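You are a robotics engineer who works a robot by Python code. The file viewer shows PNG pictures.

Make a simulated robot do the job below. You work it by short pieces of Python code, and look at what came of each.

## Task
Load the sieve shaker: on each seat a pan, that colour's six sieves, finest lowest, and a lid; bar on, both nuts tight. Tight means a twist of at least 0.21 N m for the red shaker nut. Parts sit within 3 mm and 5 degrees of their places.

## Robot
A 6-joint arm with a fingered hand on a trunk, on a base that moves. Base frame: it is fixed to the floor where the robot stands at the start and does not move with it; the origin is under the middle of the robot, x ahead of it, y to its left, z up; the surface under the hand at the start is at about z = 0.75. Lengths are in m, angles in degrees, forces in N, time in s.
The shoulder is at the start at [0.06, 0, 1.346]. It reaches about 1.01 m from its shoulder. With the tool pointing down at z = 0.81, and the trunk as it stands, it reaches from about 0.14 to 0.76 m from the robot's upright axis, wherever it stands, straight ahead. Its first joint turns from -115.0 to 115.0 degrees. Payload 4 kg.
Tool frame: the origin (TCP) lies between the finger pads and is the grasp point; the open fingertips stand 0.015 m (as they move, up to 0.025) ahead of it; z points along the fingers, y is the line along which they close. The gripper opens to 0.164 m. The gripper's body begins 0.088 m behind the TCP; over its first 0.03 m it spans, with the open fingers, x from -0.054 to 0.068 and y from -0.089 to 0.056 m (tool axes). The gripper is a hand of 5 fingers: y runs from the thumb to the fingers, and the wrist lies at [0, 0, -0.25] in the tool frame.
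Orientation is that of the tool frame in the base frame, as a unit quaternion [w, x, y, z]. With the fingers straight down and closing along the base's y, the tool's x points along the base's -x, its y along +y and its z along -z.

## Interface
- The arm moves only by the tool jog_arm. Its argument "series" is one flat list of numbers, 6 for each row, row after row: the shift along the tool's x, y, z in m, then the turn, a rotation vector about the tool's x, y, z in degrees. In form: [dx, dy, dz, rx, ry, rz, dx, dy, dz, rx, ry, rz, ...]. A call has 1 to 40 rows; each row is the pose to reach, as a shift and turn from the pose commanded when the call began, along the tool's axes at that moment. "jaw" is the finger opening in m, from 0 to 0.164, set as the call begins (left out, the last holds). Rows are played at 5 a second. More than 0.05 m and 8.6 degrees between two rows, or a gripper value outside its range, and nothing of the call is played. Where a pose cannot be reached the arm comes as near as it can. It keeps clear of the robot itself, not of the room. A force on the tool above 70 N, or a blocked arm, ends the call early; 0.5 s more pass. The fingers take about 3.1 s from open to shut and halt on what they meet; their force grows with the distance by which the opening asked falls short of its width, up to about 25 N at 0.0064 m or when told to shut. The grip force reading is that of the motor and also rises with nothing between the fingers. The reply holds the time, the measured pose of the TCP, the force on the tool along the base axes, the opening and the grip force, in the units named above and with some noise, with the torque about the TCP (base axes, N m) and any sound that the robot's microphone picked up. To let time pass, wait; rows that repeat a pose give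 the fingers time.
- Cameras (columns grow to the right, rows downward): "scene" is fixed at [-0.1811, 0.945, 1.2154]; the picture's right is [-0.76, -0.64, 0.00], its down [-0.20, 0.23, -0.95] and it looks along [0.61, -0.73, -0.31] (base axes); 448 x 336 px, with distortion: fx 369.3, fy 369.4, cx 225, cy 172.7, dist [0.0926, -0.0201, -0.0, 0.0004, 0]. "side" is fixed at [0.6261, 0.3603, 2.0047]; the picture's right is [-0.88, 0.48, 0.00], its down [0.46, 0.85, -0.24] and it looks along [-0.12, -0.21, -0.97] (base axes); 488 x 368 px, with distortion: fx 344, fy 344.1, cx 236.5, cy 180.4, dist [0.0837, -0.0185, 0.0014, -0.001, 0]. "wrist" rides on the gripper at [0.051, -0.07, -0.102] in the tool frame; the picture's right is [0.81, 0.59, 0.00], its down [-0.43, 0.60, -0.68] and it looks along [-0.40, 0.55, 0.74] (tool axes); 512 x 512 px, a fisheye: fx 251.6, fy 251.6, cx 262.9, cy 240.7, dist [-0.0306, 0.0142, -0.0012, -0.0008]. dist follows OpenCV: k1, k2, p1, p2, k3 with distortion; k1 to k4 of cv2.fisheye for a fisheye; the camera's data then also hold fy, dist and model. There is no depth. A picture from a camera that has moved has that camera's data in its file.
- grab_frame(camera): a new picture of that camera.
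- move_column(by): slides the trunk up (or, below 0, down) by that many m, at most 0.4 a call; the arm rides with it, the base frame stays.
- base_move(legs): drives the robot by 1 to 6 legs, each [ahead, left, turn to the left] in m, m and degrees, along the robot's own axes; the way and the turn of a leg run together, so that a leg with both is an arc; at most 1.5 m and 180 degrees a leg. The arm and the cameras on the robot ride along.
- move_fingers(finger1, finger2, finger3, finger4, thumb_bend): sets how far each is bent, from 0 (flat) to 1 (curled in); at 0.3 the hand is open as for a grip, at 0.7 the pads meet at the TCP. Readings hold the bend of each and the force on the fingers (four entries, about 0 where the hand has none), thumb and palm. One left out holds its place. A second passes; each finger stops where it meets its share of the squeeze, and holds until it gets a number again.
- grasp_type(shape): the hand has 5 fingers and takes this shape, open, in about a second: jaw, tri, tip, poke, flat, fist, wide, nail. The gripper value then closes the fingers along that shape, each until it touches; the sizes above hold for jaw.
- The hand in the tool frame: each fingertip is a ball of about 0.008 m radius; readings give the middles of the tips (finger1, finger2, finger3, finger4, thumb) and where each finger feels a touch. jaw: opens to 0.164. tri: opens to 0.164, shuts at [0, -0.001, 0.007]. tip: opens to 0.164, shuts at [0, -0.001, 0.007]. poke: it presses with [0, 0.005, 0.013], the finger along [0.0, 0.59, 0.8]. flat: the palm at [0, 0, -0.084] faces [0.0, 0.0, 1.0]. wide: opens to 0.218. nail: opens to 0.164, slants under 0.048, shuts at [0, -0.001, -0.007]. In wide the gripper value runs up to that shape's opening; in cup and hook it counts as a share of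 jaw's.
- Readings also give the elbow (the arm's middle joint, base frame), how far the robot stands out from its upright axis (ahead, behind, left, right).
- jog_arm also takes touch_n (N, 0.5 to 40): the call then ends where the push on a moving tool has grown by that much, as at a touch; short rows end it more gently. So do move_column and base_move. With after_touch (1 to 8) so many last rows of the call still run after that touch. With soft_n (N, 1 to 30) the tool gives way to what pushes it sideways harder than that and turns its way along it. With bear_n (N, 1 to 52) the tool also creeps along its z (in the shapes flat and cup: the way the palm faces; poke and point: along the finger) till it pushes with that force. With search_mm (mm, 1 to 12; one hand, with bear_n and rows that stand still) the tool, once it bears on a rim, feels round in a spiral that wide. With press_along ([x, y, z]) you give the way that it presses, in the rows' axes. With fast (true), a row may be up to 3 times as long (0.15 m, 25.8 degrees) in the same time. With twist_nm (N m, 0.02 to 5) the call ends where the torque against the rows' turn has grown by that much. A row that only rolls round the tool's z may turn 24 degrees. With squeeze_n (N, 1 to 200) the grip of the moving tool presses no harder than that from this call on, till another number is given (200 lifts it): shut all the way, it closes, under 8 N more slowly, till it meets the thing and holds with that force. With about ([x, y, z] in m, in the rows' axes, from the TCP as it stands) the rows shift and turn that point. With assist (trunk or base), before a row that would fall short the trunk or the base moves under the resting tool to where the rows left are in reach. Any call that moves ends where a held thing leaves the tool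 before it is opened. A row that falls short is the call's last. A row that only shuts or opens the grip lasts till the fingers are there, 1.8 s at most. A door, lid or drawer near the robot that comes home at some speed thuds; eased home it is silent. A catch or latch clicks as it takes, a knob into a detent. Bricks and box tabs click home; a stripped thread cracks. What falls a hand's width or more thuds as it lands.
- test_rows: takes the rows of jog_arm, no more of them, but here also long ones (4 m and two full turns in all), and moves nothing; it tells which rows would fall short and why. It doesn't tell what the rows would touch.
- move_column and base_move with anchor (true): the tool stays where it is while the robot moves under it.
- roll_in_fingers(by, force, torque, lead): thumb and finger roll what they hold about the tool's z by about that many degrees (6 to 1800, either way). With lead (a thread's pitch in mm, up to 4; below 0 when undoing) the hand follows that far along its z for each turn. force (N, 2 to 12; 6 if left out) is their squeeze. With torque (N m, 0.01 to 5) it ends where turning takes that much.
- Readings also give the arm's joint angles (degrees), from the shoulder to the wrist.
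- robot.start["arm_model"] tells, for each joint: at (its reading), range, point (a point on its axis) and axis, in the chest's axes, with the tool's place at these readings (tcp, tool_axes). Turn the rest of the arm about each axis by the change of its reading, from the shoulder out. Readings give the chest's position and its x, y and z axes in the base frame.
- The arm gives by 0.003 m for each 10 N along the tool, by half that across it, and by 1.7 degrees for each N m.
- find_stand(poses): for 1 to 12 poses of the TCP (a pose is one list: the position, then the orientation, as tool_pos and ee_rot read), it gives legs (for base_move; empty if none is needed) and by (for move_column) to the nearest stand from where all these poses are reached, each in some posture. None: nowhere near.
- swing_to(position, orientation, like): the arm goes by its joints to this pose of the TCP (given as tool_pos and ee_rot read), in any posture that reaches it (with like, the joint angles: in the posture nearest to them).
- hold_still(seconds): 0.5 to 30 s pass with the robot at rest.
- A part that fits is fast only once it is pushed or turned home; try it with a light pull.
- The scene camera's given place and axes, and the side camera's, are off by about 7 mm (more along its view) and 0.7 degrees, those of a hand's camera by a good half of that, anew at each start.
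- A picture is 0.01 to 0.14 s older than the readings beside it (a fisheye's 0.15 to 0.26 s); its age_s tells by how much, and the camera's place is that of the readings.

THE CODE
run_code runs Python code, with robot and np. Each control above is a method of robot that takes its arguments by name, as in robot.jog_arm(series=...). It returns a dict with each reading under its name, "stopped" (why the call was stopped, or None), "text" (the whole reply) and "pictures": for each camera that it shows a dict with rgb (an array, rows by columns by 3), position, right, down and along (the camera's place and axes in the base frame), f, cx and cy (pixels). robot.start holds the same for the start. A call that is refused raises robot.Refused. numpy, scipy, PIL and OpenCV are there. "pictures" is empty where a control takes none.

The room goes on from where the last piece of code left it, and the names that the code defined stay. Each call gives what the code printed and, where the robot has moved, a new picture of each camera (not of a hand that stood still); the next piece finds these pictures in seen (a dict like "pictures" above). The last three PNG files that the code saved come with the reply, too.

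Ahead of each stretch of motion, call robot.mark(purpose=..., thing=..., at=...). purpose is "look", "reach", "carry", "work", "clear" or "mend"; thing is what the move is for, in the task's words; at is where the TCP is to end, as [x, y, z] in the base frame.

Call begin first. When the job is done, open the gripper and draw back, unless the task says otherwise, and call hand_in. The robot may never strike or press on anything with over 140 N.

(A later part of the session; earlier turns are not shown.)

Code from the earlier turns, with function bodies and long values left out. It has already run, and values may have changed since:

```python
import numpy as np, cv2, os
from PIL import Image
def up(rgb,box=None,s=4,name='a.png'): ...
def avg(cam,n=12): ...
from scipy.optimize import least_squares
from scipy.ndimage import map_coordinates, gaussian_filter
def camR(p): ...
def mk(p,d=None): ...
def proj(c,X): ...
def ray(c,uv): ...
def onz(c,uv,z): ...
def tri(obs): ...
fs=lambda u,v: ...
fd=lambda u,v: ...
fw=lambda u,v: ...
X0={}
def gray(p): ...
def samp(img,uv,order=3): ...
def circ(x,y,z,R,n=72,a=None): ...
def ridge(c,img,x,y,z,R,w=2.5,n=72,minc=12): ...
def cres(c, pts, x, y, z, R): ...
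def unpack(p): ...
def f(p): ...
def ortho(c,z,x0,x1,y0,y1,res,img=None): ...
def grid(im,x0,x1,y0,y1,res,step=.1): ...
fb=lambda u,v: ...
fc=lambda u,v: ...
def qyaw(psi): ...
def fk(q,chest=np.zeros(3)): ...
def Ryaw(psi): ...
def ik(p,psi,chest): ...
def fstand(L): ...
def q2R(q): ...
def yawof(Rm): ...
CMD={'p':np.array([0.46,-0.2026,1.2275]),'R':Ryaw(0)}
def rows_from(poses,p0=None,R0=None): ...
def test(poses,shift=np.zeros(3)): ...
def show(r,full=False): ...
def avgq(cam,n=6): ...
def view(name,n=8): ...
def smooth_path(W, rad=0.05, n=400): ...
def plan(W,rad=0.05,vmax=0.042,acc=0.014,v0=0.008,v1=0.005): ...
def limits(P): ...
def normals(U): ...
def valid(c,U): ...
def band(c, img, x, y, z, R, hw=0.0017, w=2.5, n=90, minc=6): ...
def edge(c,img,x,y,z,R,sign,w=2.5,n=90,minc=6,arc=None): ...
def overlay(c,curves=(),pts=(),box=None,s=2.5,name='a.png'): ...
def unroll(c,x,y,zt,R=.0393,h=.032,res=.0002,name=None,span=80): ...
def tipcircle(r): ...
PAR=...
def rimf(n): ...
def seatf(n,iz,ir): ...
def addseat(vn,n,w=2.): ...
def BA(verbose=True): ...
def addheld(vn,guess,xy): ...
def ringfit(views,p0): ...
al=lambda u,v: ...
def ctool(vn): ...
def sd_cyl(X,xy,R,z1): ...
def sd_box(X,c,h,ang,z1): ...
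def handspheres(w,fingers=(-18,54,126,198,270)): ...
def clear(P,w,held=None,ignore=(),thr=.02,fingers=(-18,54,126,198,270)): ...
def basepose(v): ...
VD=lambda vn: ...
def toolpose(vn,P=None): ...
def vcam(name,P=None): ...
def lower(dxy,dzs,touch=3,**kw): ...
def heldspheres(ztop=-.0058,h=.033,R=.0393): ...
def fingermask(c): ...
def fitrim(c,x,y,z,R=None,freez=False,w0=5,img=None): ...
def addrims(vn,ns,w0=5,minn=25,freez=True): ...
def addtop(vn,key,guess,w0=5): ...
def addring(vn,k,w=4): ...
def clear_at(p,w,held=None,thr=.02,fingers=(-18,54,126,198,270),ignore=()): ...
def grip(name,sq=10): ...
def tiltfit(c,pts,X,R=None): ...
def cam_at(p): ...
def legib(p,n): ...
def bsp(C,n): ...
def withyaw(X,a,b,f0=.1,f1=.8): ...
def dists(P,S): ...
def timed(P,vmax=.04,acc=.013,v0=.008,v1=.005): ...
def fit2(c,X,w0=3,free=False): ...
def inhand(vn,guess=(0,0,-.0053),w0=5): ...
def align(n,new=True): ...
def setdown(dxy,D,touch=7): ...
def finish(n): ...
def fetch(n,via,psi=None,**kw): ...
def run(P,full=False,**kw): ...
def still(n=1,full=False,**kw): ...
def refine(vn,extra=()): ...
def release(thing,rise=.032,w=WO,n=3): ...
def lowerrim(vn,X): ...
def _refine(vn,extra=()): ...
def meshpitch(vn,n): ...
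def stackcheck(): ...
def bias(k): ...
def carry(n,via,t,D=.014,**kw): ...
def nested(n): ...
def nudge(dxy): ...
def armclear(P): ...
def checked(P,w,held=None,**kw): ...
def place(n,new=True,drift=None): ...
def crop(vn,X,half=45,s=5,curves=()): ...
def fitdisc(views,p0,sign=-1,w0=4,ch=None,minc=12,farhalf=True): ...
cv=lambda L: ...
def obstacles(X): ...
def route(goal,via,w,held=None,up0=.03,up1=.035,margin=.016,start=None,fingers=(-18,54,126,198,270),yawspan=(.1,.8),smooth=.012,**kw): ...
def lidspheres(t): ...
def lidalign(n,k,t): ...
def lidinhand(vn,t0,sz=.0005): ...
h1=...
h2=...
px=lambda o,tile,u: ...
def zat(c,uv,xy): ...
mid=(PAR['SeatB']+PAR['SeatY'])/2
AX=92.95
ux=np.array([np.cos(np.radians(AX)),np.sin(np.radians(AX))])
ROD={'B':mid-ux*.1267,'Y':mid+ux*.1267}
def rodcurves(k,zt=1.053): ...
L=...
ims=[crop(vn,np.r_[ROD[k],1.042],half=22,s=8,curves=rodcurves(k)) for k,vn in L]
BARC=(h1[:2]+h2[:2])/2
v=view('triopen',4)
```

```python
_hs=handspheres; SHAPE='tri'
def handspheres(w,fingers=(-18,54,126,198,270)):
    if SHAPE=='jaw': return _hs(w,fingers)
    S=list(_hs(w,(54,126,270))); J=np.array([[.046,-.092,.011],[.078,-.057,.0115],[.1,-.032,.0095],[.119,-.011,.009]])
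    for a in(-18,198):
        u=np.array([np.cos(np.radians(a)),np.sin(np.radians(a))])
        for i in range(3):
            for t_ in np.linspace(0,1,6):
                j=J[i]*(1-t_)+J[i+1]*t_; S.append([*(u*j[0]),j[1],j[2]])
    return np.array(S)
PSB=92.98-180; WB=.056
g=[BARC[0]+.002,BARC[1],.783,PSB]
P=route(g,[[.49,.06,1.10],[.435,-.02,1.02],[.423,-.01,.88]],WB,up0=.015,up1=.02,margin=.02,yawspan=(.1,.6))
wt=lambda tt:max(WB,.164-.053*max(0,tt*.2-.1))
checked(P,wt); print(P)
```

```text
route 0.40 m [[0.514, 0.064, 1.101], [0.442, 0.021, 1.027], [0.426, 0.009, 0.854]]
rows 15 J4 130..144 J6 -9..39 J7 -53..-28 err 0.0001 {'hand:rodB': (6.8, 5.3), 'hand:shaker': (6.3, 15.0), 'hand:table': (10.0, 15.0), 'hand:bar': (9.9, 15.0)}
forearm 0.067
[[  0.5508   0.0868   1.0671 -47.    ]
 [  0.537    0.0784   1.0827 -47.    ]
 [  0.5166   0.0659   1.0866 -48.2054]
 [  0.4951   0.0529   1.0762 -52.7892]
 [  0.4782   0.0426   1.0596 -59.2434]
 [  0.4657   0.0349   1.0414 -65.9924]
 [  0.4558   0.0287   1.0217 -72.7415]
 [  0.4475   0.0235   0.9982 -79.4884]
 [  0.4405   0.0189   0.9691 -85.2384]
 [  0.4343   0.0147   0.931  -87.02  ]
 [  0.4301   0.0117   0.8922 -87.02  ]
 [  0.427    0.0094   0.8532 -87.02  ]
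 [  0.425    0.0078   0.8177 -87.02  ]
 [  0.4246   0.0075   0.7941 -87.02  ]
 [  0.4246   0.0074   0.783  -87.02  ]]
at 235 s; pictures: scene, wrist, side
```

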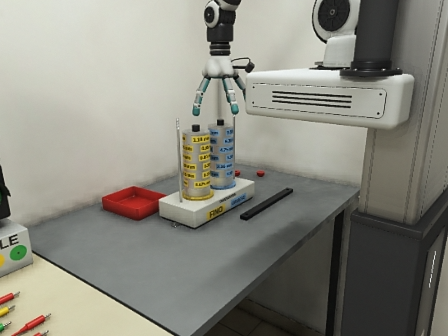

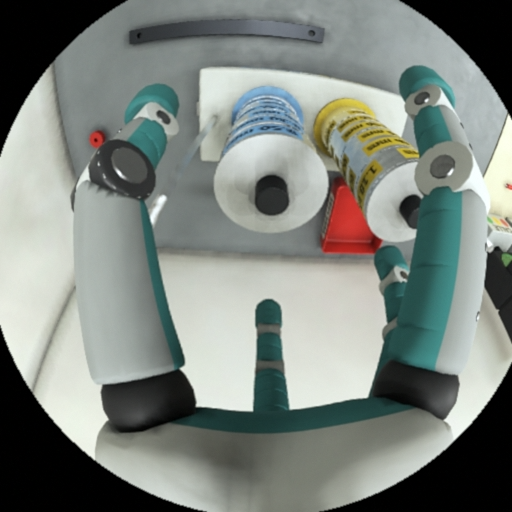

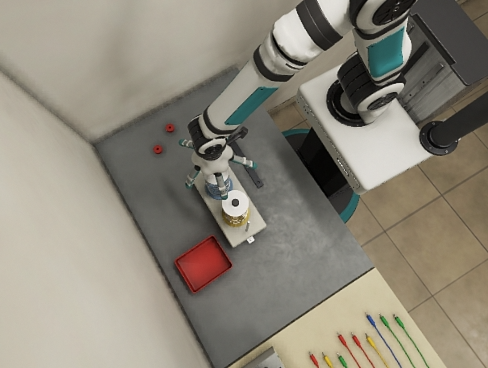

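```python
def ctool(vn):
    c=vcam(vn); p,Rm=toolpose(vn,PAR); c=dict(c); c['C']=Rm.T@(c['C']-p); c['R']=Rm.T@c['R']; return c
for vn,l in[('relLidL',[(1138/3,60+400/3),(978/3,60+342/3)]),('gripLidL',[(130+885/4,80+535/4),(130+703/4,80+460/4)]),('relPanB',[(1055/2.5,432/2.5),(918/2.5,348/2.5)]),('gripPanR',[(1010/2.5,452/2.5),(870/2.5,385/2.5)])]:
    c=ctool(vn); u=np.array([np.cos(np.radians(-18)),np.sin(np.radians(-18)),0]); nrm=np.array([u[1],-u[0],0])
    print(vn,VD(vn)['r']['width'],[(lambda X:(round(X@u,4),round(X[2],4)))(c['C']+(.009-c['C']@nrm)/(d@nrm)*d) for d in ray(c,np.array(l)-.5)])
# shaker front edge from above
c=vcam('triopen'); B=(.46,.52,-.03,.13,.00015)
Image.fromarray(np.vstack([grid(ortho(vcam(vn),.817,*B),*B,step=.01) for vn in('relLidR','relPanB','passFront')])).save('a.png')
```

```text
relLidL 0.0421 [(np.float64(0.0595), np.float64(-0.0473)), (np.float64(0.0466), np.float64(-0.0169))]
gripLidL 0.0153 [(np.float64(0.049), np.float64(-0.0456)), (np.float64(0.0346), np.float64(-0.0171))]
relPanB 0.0932 [(np.float64(0.0723), np.float64(-0.053)), (np.float64(0.0678), np.float64(-0.0208))]
gripPanR 0.0717 [(np.float64(0.0672), np.float64(-0.0504)), (np.float64(0.0585), np.float64(-0.0183))]
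at 235 s; pictures: a.png
```

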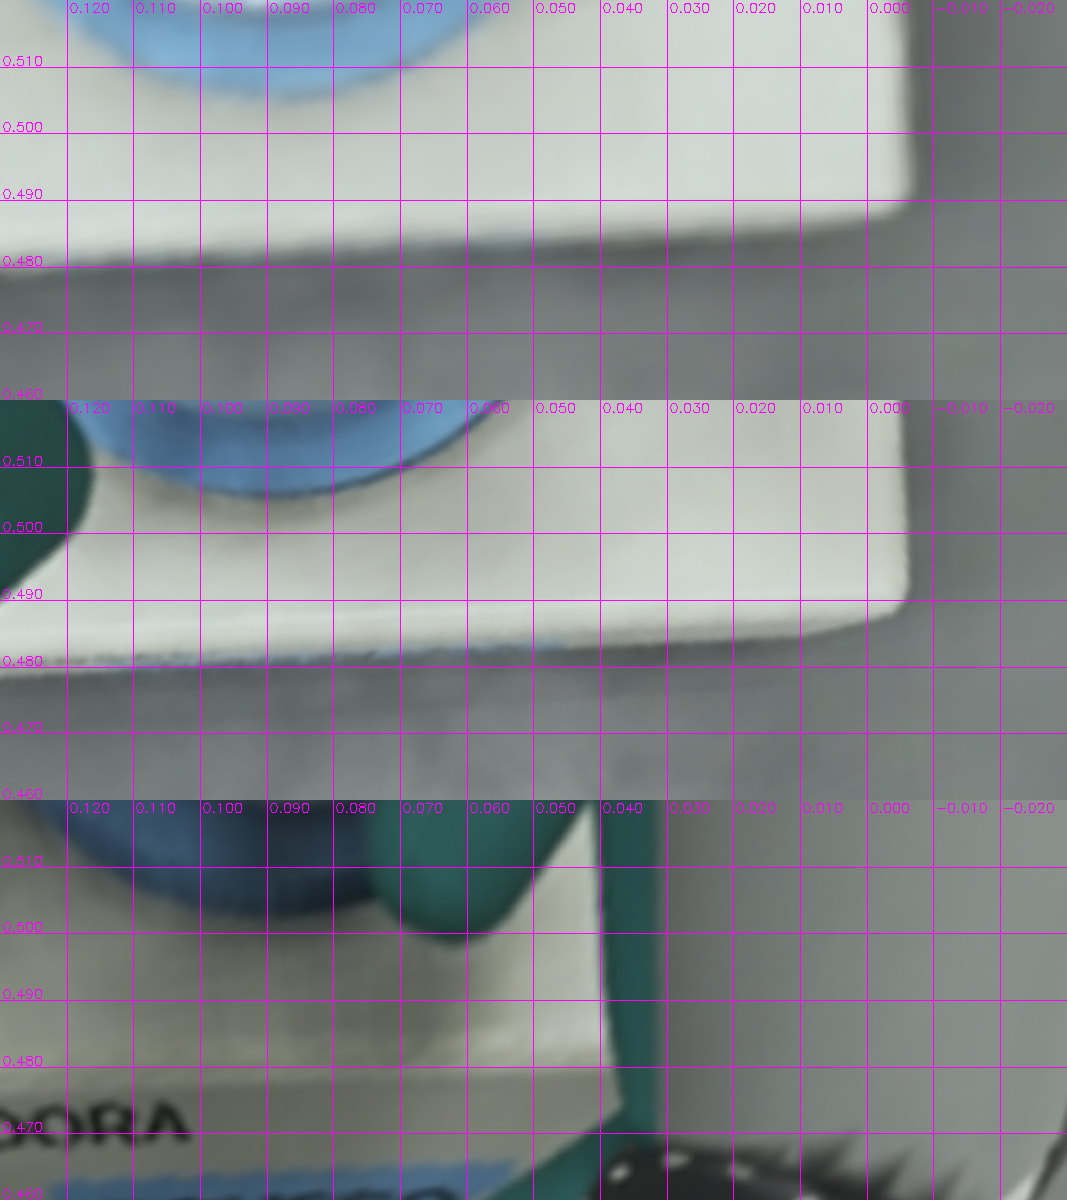

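```python
def _hs(w,fingers=(-18,54,126,198,270)):
    rt=w/2+.008; xs=[.008,.0157,.029,.044,.055,.09]
    rp=np.interp(rt,xs,[.044,.049,.0595,.0672,.0723,.0735]); zp=np.interp(rt,xs,[-.045,-.0456,-.0473,-.0504,-.053,-.056]); rd=np.interp(rt,xs,[.028,.0346,.0466,.0585,.0678,.0844]); zd=np.interp(rt,xs,[-.017,-.017,-.017,-.018,-.021,-.026])
    J=np.array([[.046,-.092,.011],[rp,zp,.012],[rd,zd,.0095],[rt,.007,.0085]]); S=[]
    for a in fingers:
        u=np.array([np.cos(np.radians(a)),np.sin(np.radians(a))])
        for i in range(3):
            for t_ in np.linspace(0,1,6):
                j=J[i]*(1-t_)+J[i+1]*t_; S.append([*(u*j[0]),j[1],j[2]])
    for z,r in[(-.093,.056),(-.105,.056),(-.12,.049),(-.14,.036),(-.17,.033),(-.2,.038),(-.225,.05),(-.25,.052),(-.275,.05)]:
        for a in np.arange(0,6.28,.2): S.append([(r-.005)*np.cos(a),(r-.005)*np.sin(a),z,.005])
    for t_ in np.linspace(.6,1,4): S.append([.052*t_,-.075*t_,-.112,.008])
    S.append([.054,-.078,-.109,.02])
    return np.array(S)
WB=.044; X0['H1'][:]=h1[:3]; X0['H2'][:]=h2[:3]
g=[BARC[0]-.0005,BARC[1],.802,PSB]
P=route(g,[[.49,.07,1.11],[.43,.01,1.03],[.423,.0,.88]],.075,up0=.02,up1=.012,margin=.02,yawspan=(.1,.6),vmax=.034)
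wt=lambda tt:max(WB,.164-.053*max(0,tt*.2))
checked(P,wt); print(P)
assert clear(P,wt,thr=.05)['hand:rodB'][0]>9
r=run(P,jaw=WB,full=True); assert r['stopped'] is None
vn='overBar'; view(vn,10); refine(vn); c=vcam(vn)
ub=(h2[:2]-h1[:2])/np.linalg.norm(h2[:2]-h1[:2]); nb=np.array([ub[1],-ub[0]])
def barcurves(C,ub,z=.7679):
    nb=np.array([ub[1],-ub[0]]); return [np.array([[*(C+ub*s+nb*q),z] for s in np.arange(-.145,.1451,.0145)]) for q in(-.0118,.0118)]+[circ(*(C+ub*s),z,.005,12) for s in(-.1268,.1268)]
overlay(c,barcurves(BARC,ub))
```

```text
route 0.39 m [[0.507, 0.06, 1.104], [0.443, 0.02, 1.025], [0.424, 0.009, 0.887]]
rows 16 J4 130..145 J6 -7..40 J7 -53..-27 err 0.0001 {'hand:rodB': (10.3, 5.5)}
forearm 0.070
[[  0.5515   0.0873   1.0676 -47.    ]
 [  0.5401   0.0802   1.0839 -47.    ]
 [  0.5188   0.067    1.0906 -48.478 ]
 [  0.4982   0.0542   1.0831 -53.0391]
 [  0.4829   0.0446   1.0696 -58.821 ]
 [  0.4714   0.0375   1.0552 -64.6202]
 [  0.4619   0.0316   1.0397 -70.4193]
 [  0.4534   0.0263   1.0223 -76.2185]
 [  0.4454   0.0214   1.0006 -82.0171]
 [  0.4375   0.0166   0.9701 -86.6098]
 [  0.4317   0.013    0.9372 -87.02  ]
 [  0.4275   0.0106   0.9039 -87.02  ]
 [  0.4245   0.0088   0.8705 -87.02  ]
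 [  0.4228   0.0078   0.8373 -87.02  ]
 [  0.4222   0.0075   0.8133 -87.02  ]
 [  0.4221   0.0074   0.802  -87.02  ]]
t 238.9 stop None p [0.4221, 0.0045, 0.8017] yaw -86.92 tilt [0. 0.] F [0.1, -0.4, 0.6] M [-0.03, 0.03, 0.01] w 0.0445 g 0.1
clock: 238.9
tool_pos: [0.4221, 0.0045, 0.8017]
ee_rot: [0.0, 0.688, 0.726, 0.0]
contact_force: [0.1, -0.4, 0.6]
moment: [-0.03, 0.03, 0.01]
width: 0.0445
finger_force: 0.1
shape: tri
bend: [0.0, 0.59, 0.59, 0.0, 0.59]
finger forces: [0.0, 0.0, 0.1, 0.0, 0.0, 0.0]
fingertips: [[0.1131, -0.0359, -0.0108], [0.0169, 0.0234, 0.0058], [-0.0164, 0.0247, 0.007], [-0.1125, -0.0364, -0.0099], [0.0001, -0.0302, 0.0065]]
joint angles: [27.2, 53.3, 0.0, 134.1, -1.1, -7.4, -29.2]
elbow: [0.4331, -0.0016, 1.4583]
joints allow a turn about the tool's z of: [200.0, -140.0]
trunk travel left (down, up): [-0.807, 0.183]
robot x, y, heading: [0.1011, 0.1382, 0.0]
stands out: [0.417, 0.342, 0.308, 0.308]
chest position: [0.103, 0.1386, 1.2784]
chest axes: [[1.0, 0.0, -0.0012], [0.0, 1.0, -0.0001], [0.0012, 0.0001, 1.0]]
   off aim mm [-0.  -2.9 -0.3]
   view overBar [] [] [0. 0. 0.] [0. 0. 0.]
at 239 s; pictures: scene, wrist, side, a.png
```

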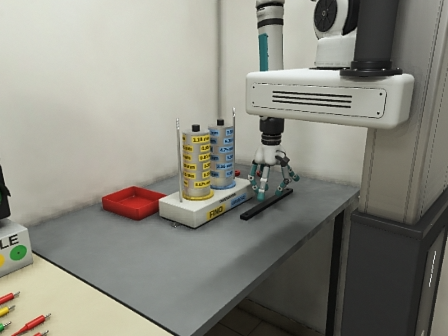

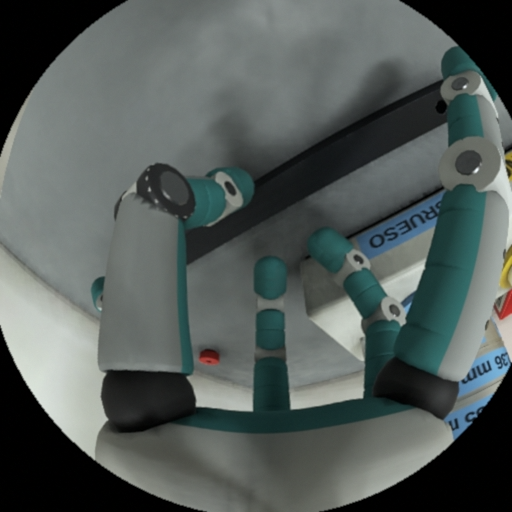

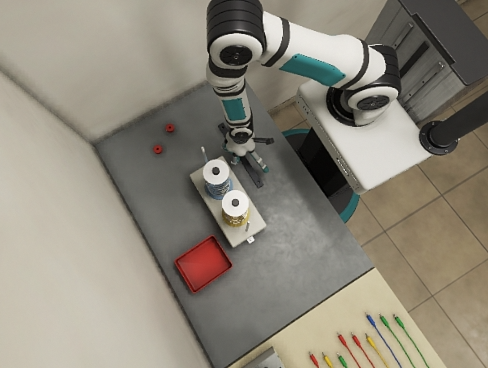

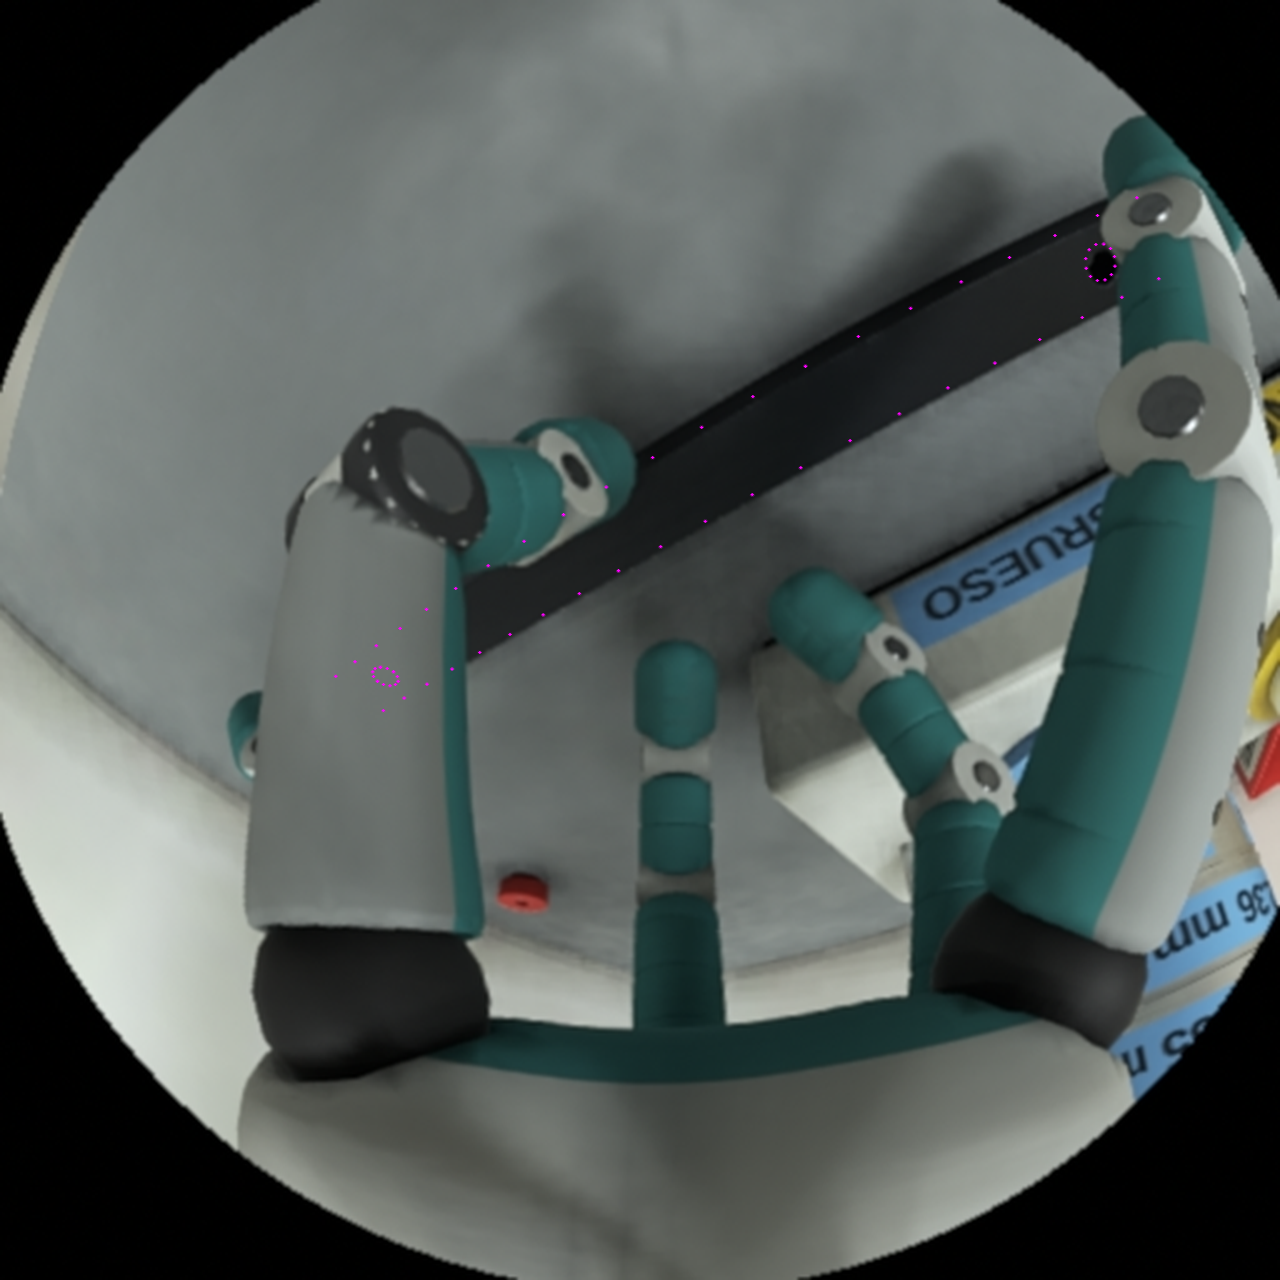

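```python
def lineedge(c,img,A,B,sign,w=3,n=60,minc=6):
    X=A+(B-A)*np.linspace(0,1,n)[:,None]; U=proj(c,X); T=np.gradient(U,axis=0); T/=np.linalg.norm(T,axis=1)[:,None]; N=np.c_[T[:,1],-T[:,0]]
    ok=valid(c,U); s=np.arange(-w,w+.01,.1); S=lambda o:samp(img,U[:,None,:]+N[:,None,:]*(s[None,:,None]+o)); V=S(.6)-S(-.6); V=V*sign if sign else abs(V)
    j=V.argmax(1); ok&=(j>0)&(j<len(s)-1)&(V.max(1)>minc); return (U+N*s[j][:,None])[ok]
def lres(c,pts,A,B):
    n=np.cross(A-c['C'],B-c['C']); n/=np.linalg.norm(n); return ray(c,pts)@n*c['f']
BW=.0119; BT=.0105
def barlines(q):
    # q: x,y,ztop,angle,pitch
    u=np.array([np.cos(q[3]),np.sin(q[3]),q[4]]); n=np.array([u[1],-u[0],0]); C=np.array(q[:3])
    return {'far':(C+n*BW-u*.14,C+n*BW+u*.14),'neartop':(C-n*BW-u*.14,C-n*BW+u*.14),'nearbot':(C-n*BW-u*.14-[0,0,BT],C-n*BW+u*.14-[0,0,BT])}
def barfit(vn,q0,prior,keep,hole=True,w0=4):
    c=vcam(vn); c['mask']=fingermask(c); img=gaussian_filter(gray(c),.5); q=np.array(q0,float)
    for w in(w0,2,1.3):
        Ls=barlines(q); E={k:lineedge(c,img,*Ls[k],0,w=w if k!='neartop' else min(w,2),n=120,minc=3 if k=='neartop' else 6) for k in Ls}; E={k:e[keep(e)] for k,e in E.items()}
        Hc=lambda q:(q[0]+.1268*np.cos(q[3]),q[1]+.1268*np.sin(q[3]),q[2]+.1268*q[4],.0049)
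        eh=edge(c,img,*Hc(q),1,w=min(w,2.5),n=30,minc=5) if hole else np.zeros((0,2))
        def f(q):
            Ls=barlines(q); r=np.concatenate([lres(c,E[k],*Ls[k])/.5 for k in Ls]+([cres(c,eh,*Hc(q))/.5] if len(eh) else []))
            return np.r_[np.sign(r)*np.sqrt(np.log1p(r*r)),(q-q0)/prior]
        s=least_squares(f,q,x_scale=[1e-3]*3+[.01]*2); q=s.x
    sd=np.sqrt(np.diag(np.linalg.inv(s.jac.T@s.jac)))
    p,Rm=toolpose(vn); print('bar',q[:3],np.degrees(q[3:]).round(2),'sd',(sd[:3]*1e3).round(1),np.degrees(sd[3:]).round(2),'in tool',((Rm.T@(q[:3]-p))*1e3).round(1),'yaw rel %.2f'%(np.degrees(q[3])-180-yawof(Rm)),{k:len(e) for k,e in E.items()},len(eh))
    return q,list(E.values())+[eh]
q0=np.array([*BARC,.7679,np.radians(93.0),0])
q,E=barfit('overBar',q0,np.array([.003,.003,.001,.005,.003]),lambda e:(e[:,0]>192)&(e[:,0]<436))
overlay(vcam('overBar'),[],E,box=(170,50,512,290),s=4)
p,Rm=toolpose('overBar'); print(q[:3]-p)
```

```text
bar [0.4237 0.0077 0.7685] [92.99  0.07] sd [0.2 0.3 0.3] [0.09 0.15] in tool [ 2.   1.5 33.2] yaw rel -0.14 {'far': 87, 'neartop': 54, 'nearbot': 62} 20
[ 0.0014  0.002  -0.0332]
at 239 s; pictures: a.png
```

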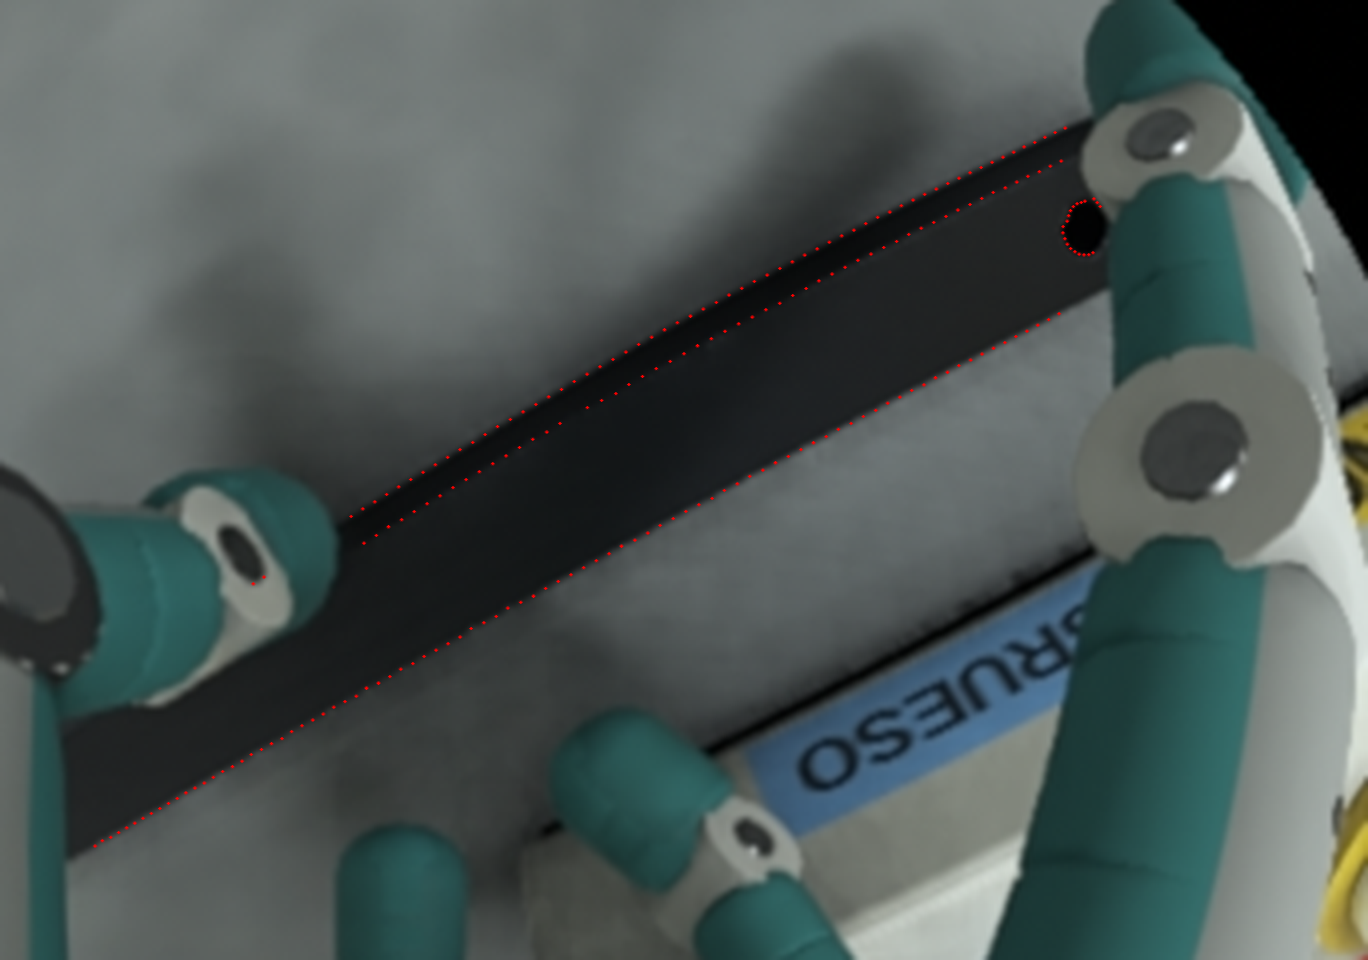

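```python
PAR['v_overBar']=np.r_[np.r_[BARC,.7679]-q[:3],0,0,0]; CMD['p']=toolpose('overBar')[0].copy(); print(CMD['p'])
SIDE0=avgq('side',8)
r=lower([.001,.0016],[.005,.011,.017,.022,.025,.027,.0285,.030,.0315,.033],touch=3); CMD['R']=Ryaw(PSB); print(r['finger forces'],r.get('touch'))
view('atBar',8)
```

```text
[0.4212 0.0054 0.8011]
t 241.3 stop None p [0.4241, 0.0074, 0.7697] yaw -86.92 tilt [0.16 0.  ] F [-0.4, -0.5, 0.4] M [-0.03, -0.02, 0.0] w 0.0445 g 0.1
   off aim mm [1.9 0.4 1.6]
   went [  2.9   2.  -31.4]
[0.1, 0.0, 0.1, 0.0, 0.0, 0.0] None
at 241 s; pictures: scene, wrist, side
```

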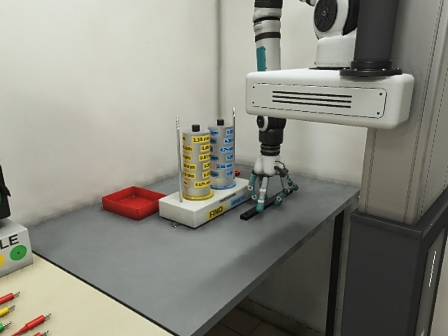

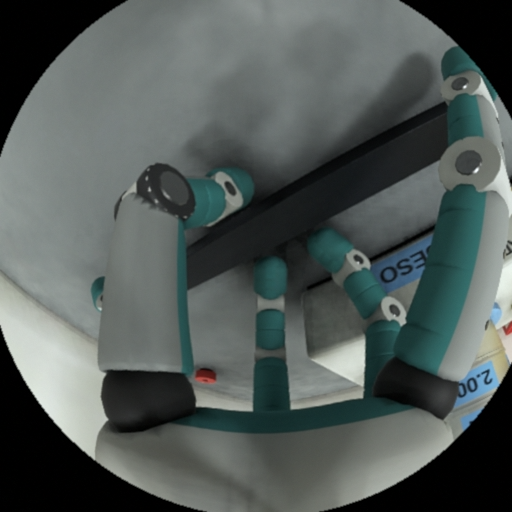

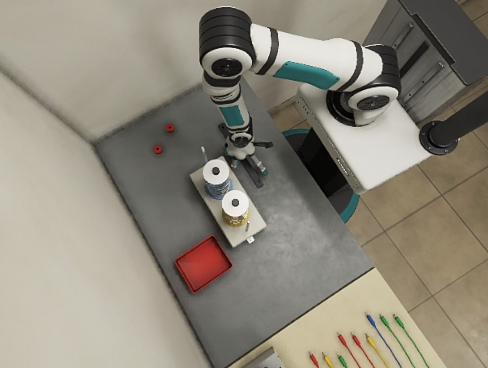

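```python
q,E=barfit('atBar',q0,np.array([.003,.0001,.002,.005,.003]),lambda e:(e[:,0]>192)&(e[:,0]<436),hole=False)
r=lower([0,0],[.0015,.003,.0045,.006,.0075,.009],touch=3); CMD['R']=Ryaw(PSB); print(r['finger forces'],r.get('touch'))
view('atBar2',8)
q,E=barfit('atBar2',q0,np.array([.003,.0001,.002,.005,.003]),lambda e:(e[:,0]>192)&(e[:,0]<436),hole=False)
overlay(vcam('atBar2'),[],E,box=(170,50,512,380),s=3.5)
```

```text
bar [0.4236 0.0074 0.7683] [93.05  0.09] sd [0.2 0.1 0.3] [0.1  0.14] in tool [-0.8 -0.1  1.2] yaw rel -0.10 {'far': 49, 'neartop': 65, 'nearbot': 56} 0
t 242.7 stop stopped in row 5: the force on the tool changed by as much as was asked; the commanded pose now lies on the row's line, as far along as the tool got p [0.4239, 0.008, 0.766] yaw -86.92 tilt [0.16 0.  ] F [0.4, -0.3, 1.8] M [-0.04, 0.01, -0.01] w 0.0452 g 0.1
   off aim mm [0.9 0.8 6.2]
   went [ 0.9  0.8 -2.8]
[0.0, 0.4, 0.3, 0.1, 0.8, 0.0] [None, [0.0161, 0.0231, 0.0159], None, None, [-0.0011, -0.0325, 0.0154]]
bar [0.4234 0.0074 0.7683] [93.07  0.1 ] sd [0.2 0.1 0.3] [0.1  0.14] in tool [-0.5 -0.2 -2.8] yaw rel -0.08 {'far': 49, 'neartop': 61, 'nearbot': 51} 0
at 243 s; pictures: scene, wrist, side, a.png
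```

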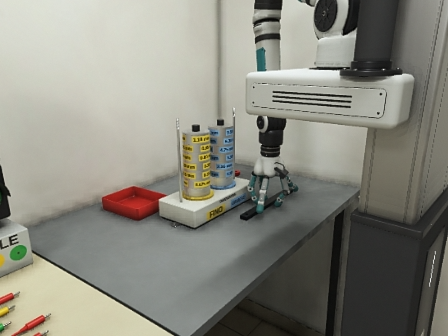

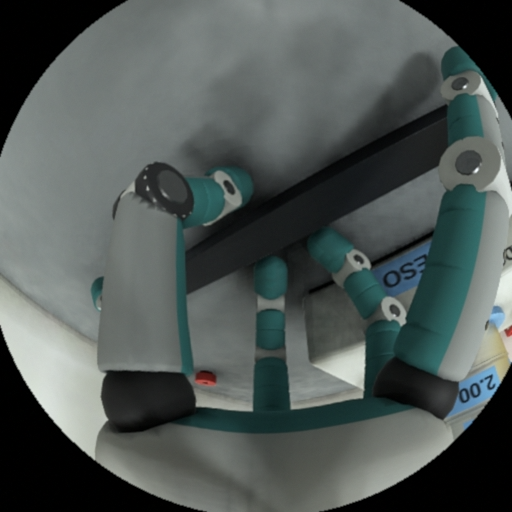

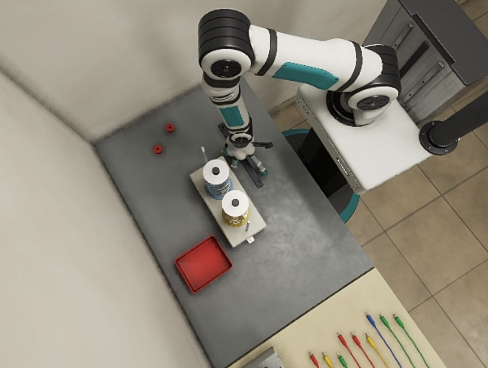

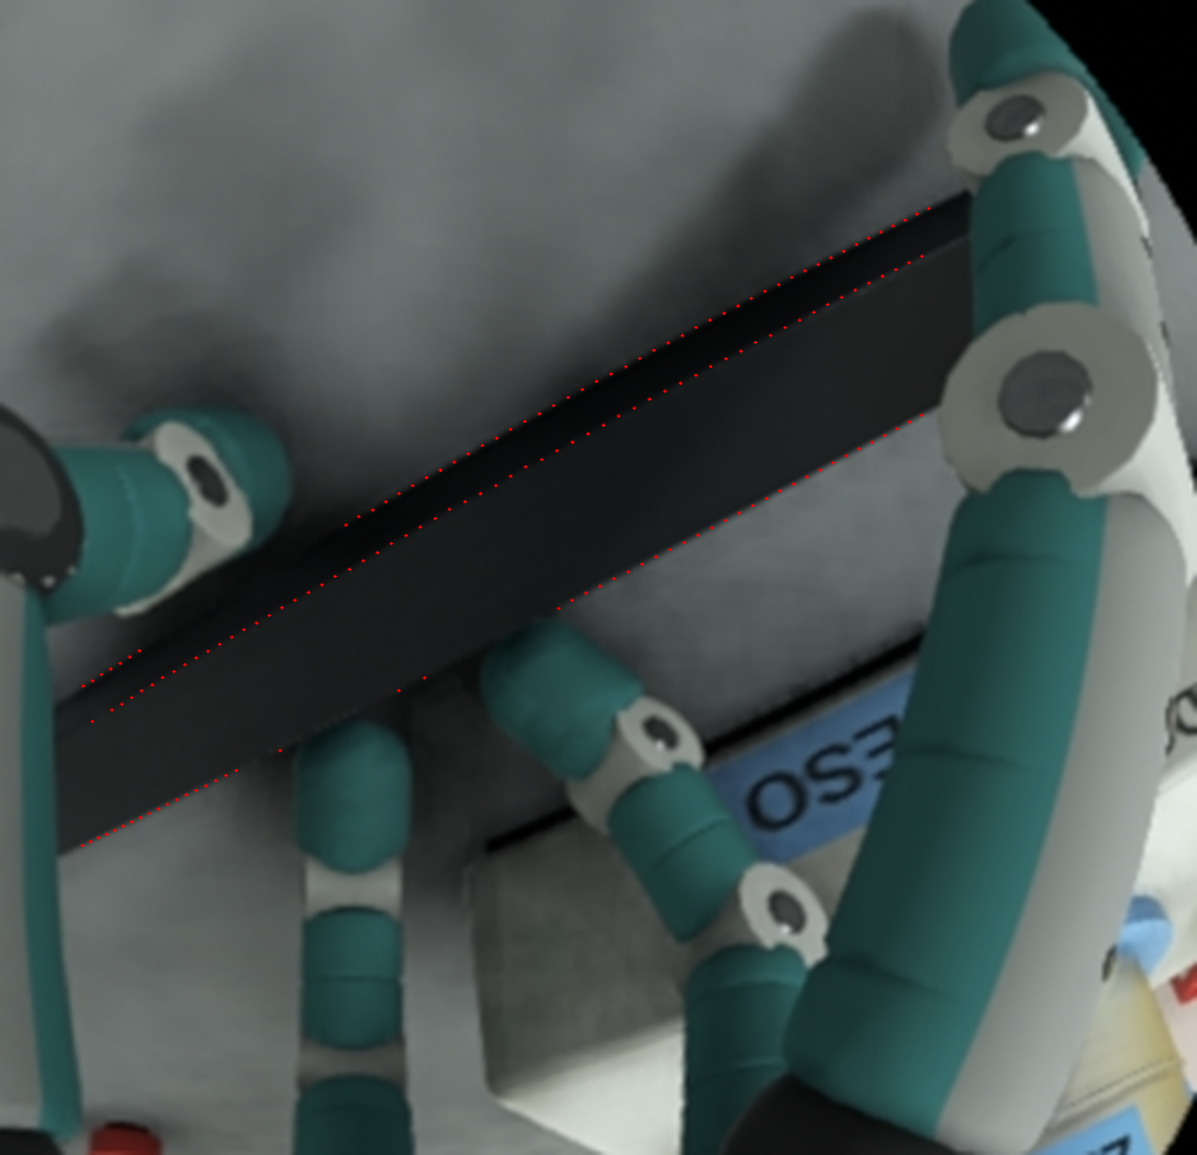

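```python
import inspect
from PIL import Image
for cam in ['scene','side','wrist']:
    r=robot.grab_frame(camera=cam)
    im=r['pictures'][cam]['rgb']
    Image.fromarray(np.array(im).astype(np.uint8)).resize((im.shape[1]*2,im.shape[0]*2),Image.LANCZOS).save(f'now_{cam}.png')
```

```text
at 243 s; pictures: now_scene.png, now_side.png, now_wrist.png
```

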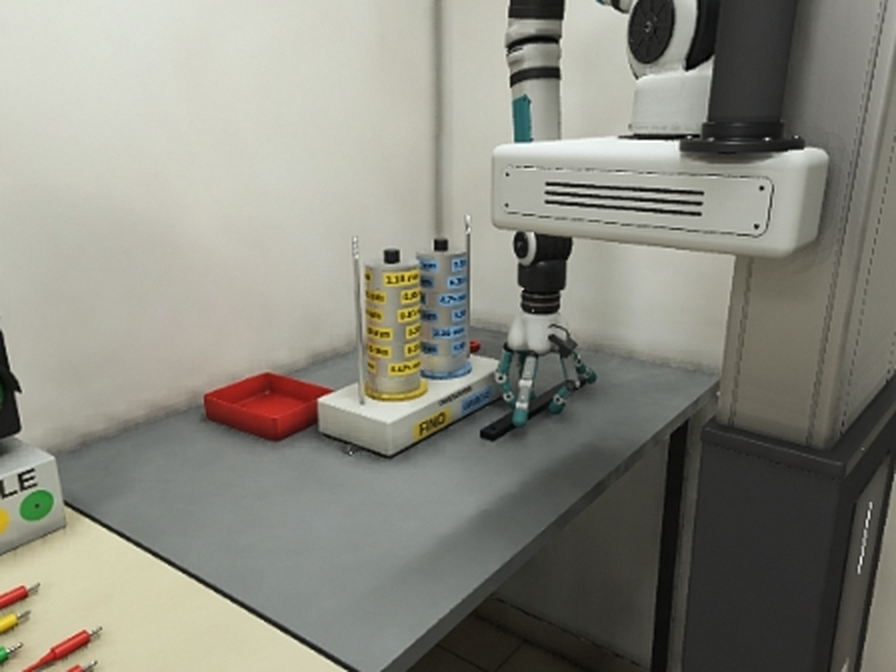

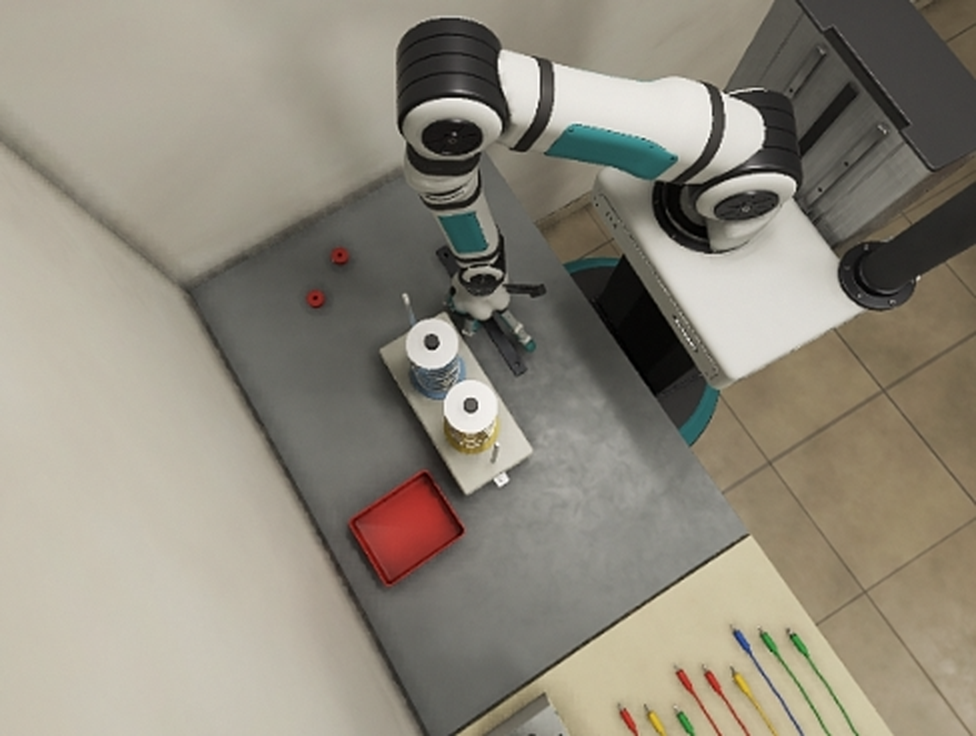

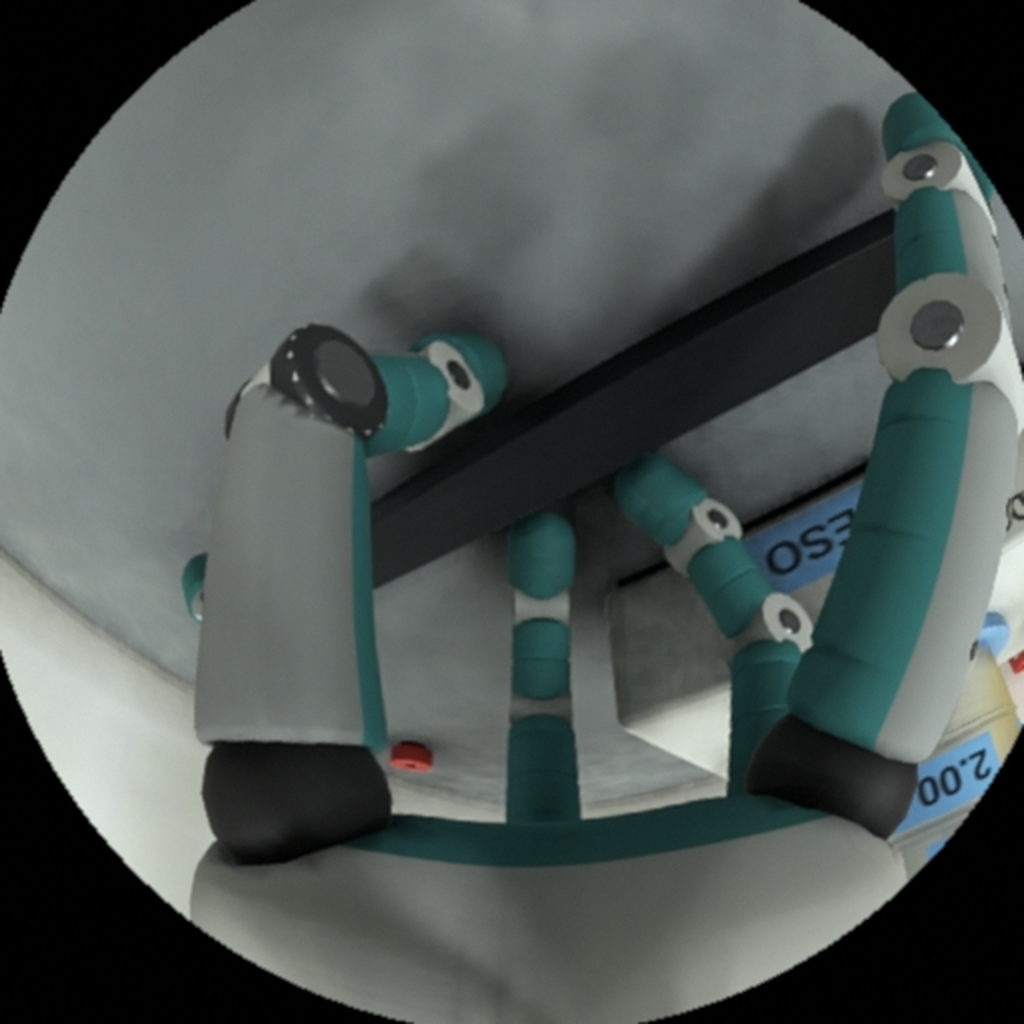

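```python
r=still(2,jaw=0,squeeze_n=16,full=True)
view('gripBar',8)
up(VD('gripBar')['cam']['rgb'],s=2,name='a.png')
```

```text
t 243.6 stop None p [0.4236, 0.0081, 0.7666] yaw -86.92 tilt [0.16 0.  ] F [0.1, 0.6, 3.3] M [0.02, -0.09, -0.02] w 0.0274 g 0.0
clock: 243.6
tool_pos: [0.4236, 0.0081, 0.7666]
ee_rot: [-0.001, 0.688, 0.726, 0.001]
contact_force: [0.1, 0.6, 3.3]
mean force: [-0.28, 0.05, 1.41]
moment: [0.02, -0.09, -0.02]
width: 0.0274
finger_force: 0.0
shape: tri
bend: [0.0, 0.63, 0.63, 0.0, 0.64]
finger forces: [0.1, 3.7, 0.2, 0.1, 0.6, 0.1]
fingertips: [[0.1131, -0.0359, -0.0108], [0.0119, 0.0182, 0.0064], [-0.0122, 0.0185, 0.0058], [-0.1097, -0.0362, -0.0088], [0.0, -0.0201, 0.0079]]
touch: [-, [0.0118, 0.0157, 0.0143], -, -, [0.0005, -0.013, 0.007]]
joint angles: [26.7, 60.0, 0.0, 130.0, -1.1, -10.0, -28.8]
elbow: [0.4506, -0.007, 1.4217]
joints allow a turn about the tool's z of: [200.0, -140.0]
trunk travel left (down, up): [-0.807, 0.183]
robot x, y, heading: [0.1011, 0.1382, 0.0]
stands out: [0.43, 0.342, 0.308, 0.308]
chest position: [0.1031, 0.1387, 1.2784]
chest axes: [[1.0, 0.0001, -0.0013], [-0.0001, 1.0, -0.0002], [0.0013, 0.0002, 1.0]]
at 244 s; pictures: scene, wrist, side, a.png
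```

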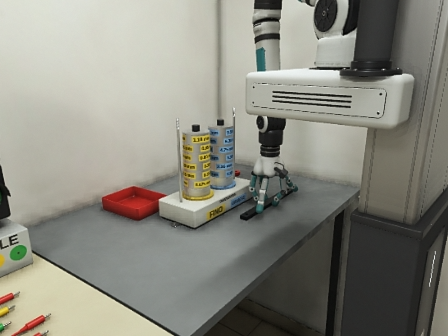

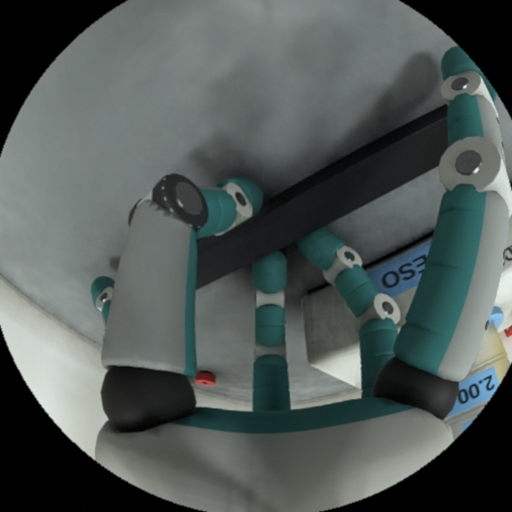

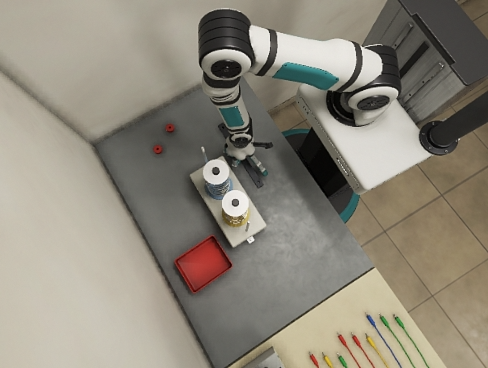

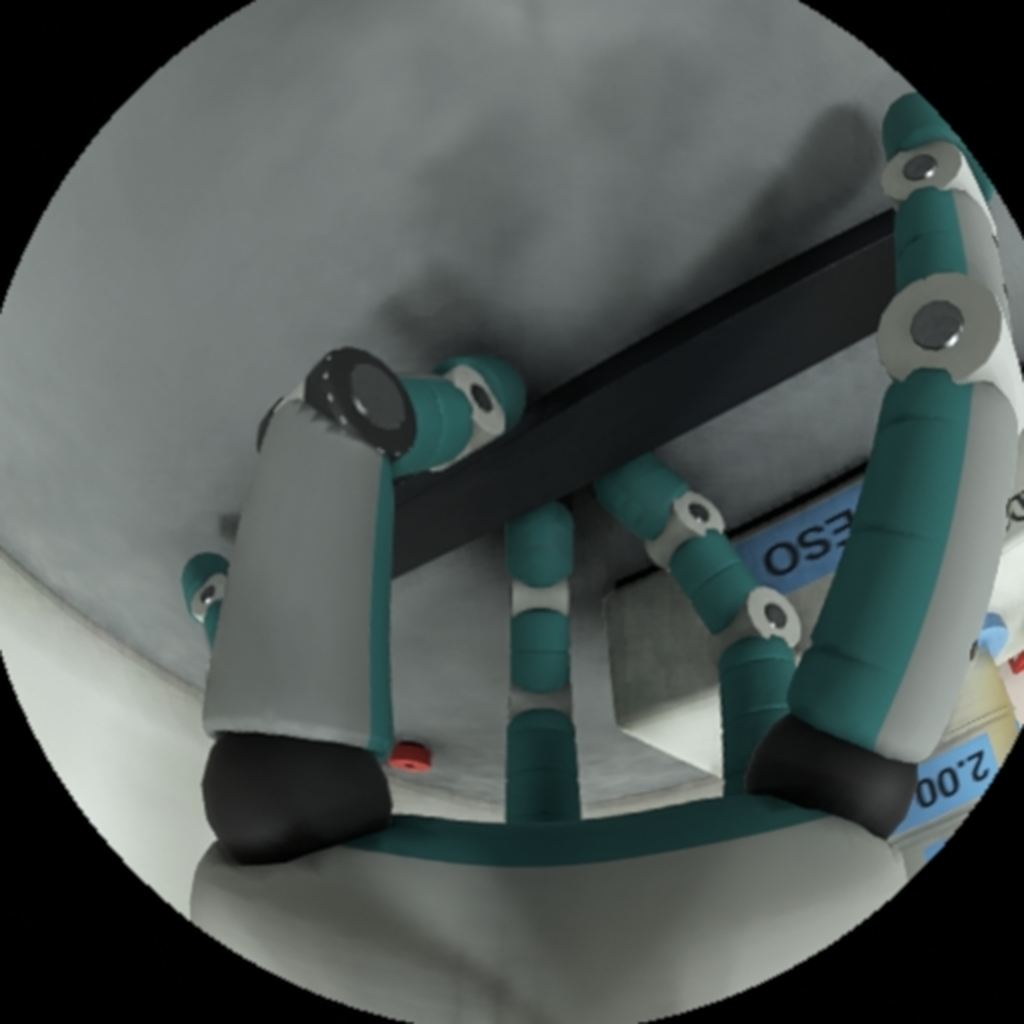

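```python
r=still(2,full=True)
view('gripBar2',8)
up(VD('gripBar2')['cam']['rgb'],s=2,name='a.png')
```

```text
t 244.5 stop None p [0.4246, 0.008, 0.765] yaw -86.92 tilt [0.16 0.  ] F [0.8, 0.6, -1.3] M [0.03, 0.02, -0.03] w 0.0257 g 15.5
clock: 244.5
tool_pos: [0.4246, 0.008, 0.765]
ee_rot: [-0.001, 0.688, 0.726, 0.001]
contact_force: [0.8, 0.6, -1.3]
mean force: [0.45, 0.16, 1.03]
moment: [0.03, 0.02, -0.03]
width: 0.0257
finger_force: 15.5
shape: tri
bend: [0.16, 0.65, 0.65, 0.17, 0.64]
finger forces: [0.0, 8.0, 6.6, 0.1, 14.4, 0.1]
fingertips: [[0.1016, -0.0326, -0.002], [0.0115, 0.0176, 0.0062], [-0.0106, 0.0176, 0.0053], [-0.1008, -0.0328, -0.0013], [0.0002, -0.0175, 0.0064]]
touch: [-, [0.0111, 0.0113, 0.006], [-0.0111, 0.0109, 0.0059], -, [-0.0001, -0.013, 0.0051]]
joint angles: [26.8, 60.1, 0.0, 130.0, -0.9, -10.1, -29.0]
elbow: [0.4506, -0.007, 1.4217]
joints allow a turn about the tool's z of: [200.0, -140.0]
trunk travel left (down, up): [-0.807, 0.183]
robot x, y, heading: [0.1011, 0.1382, 0.0]
stands out: [0.43, 0.342, 0.308, 0.308]
chest position: [0.1031, 0.1386, 1.2784]
chest axes: [[1.0, 0.0, -0.0013], [0.0, 1.0, -0.0001], [0.0013, 0.0001, 1.0]]
at 245 s; pictures: scene, wrist, side, a.png
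```

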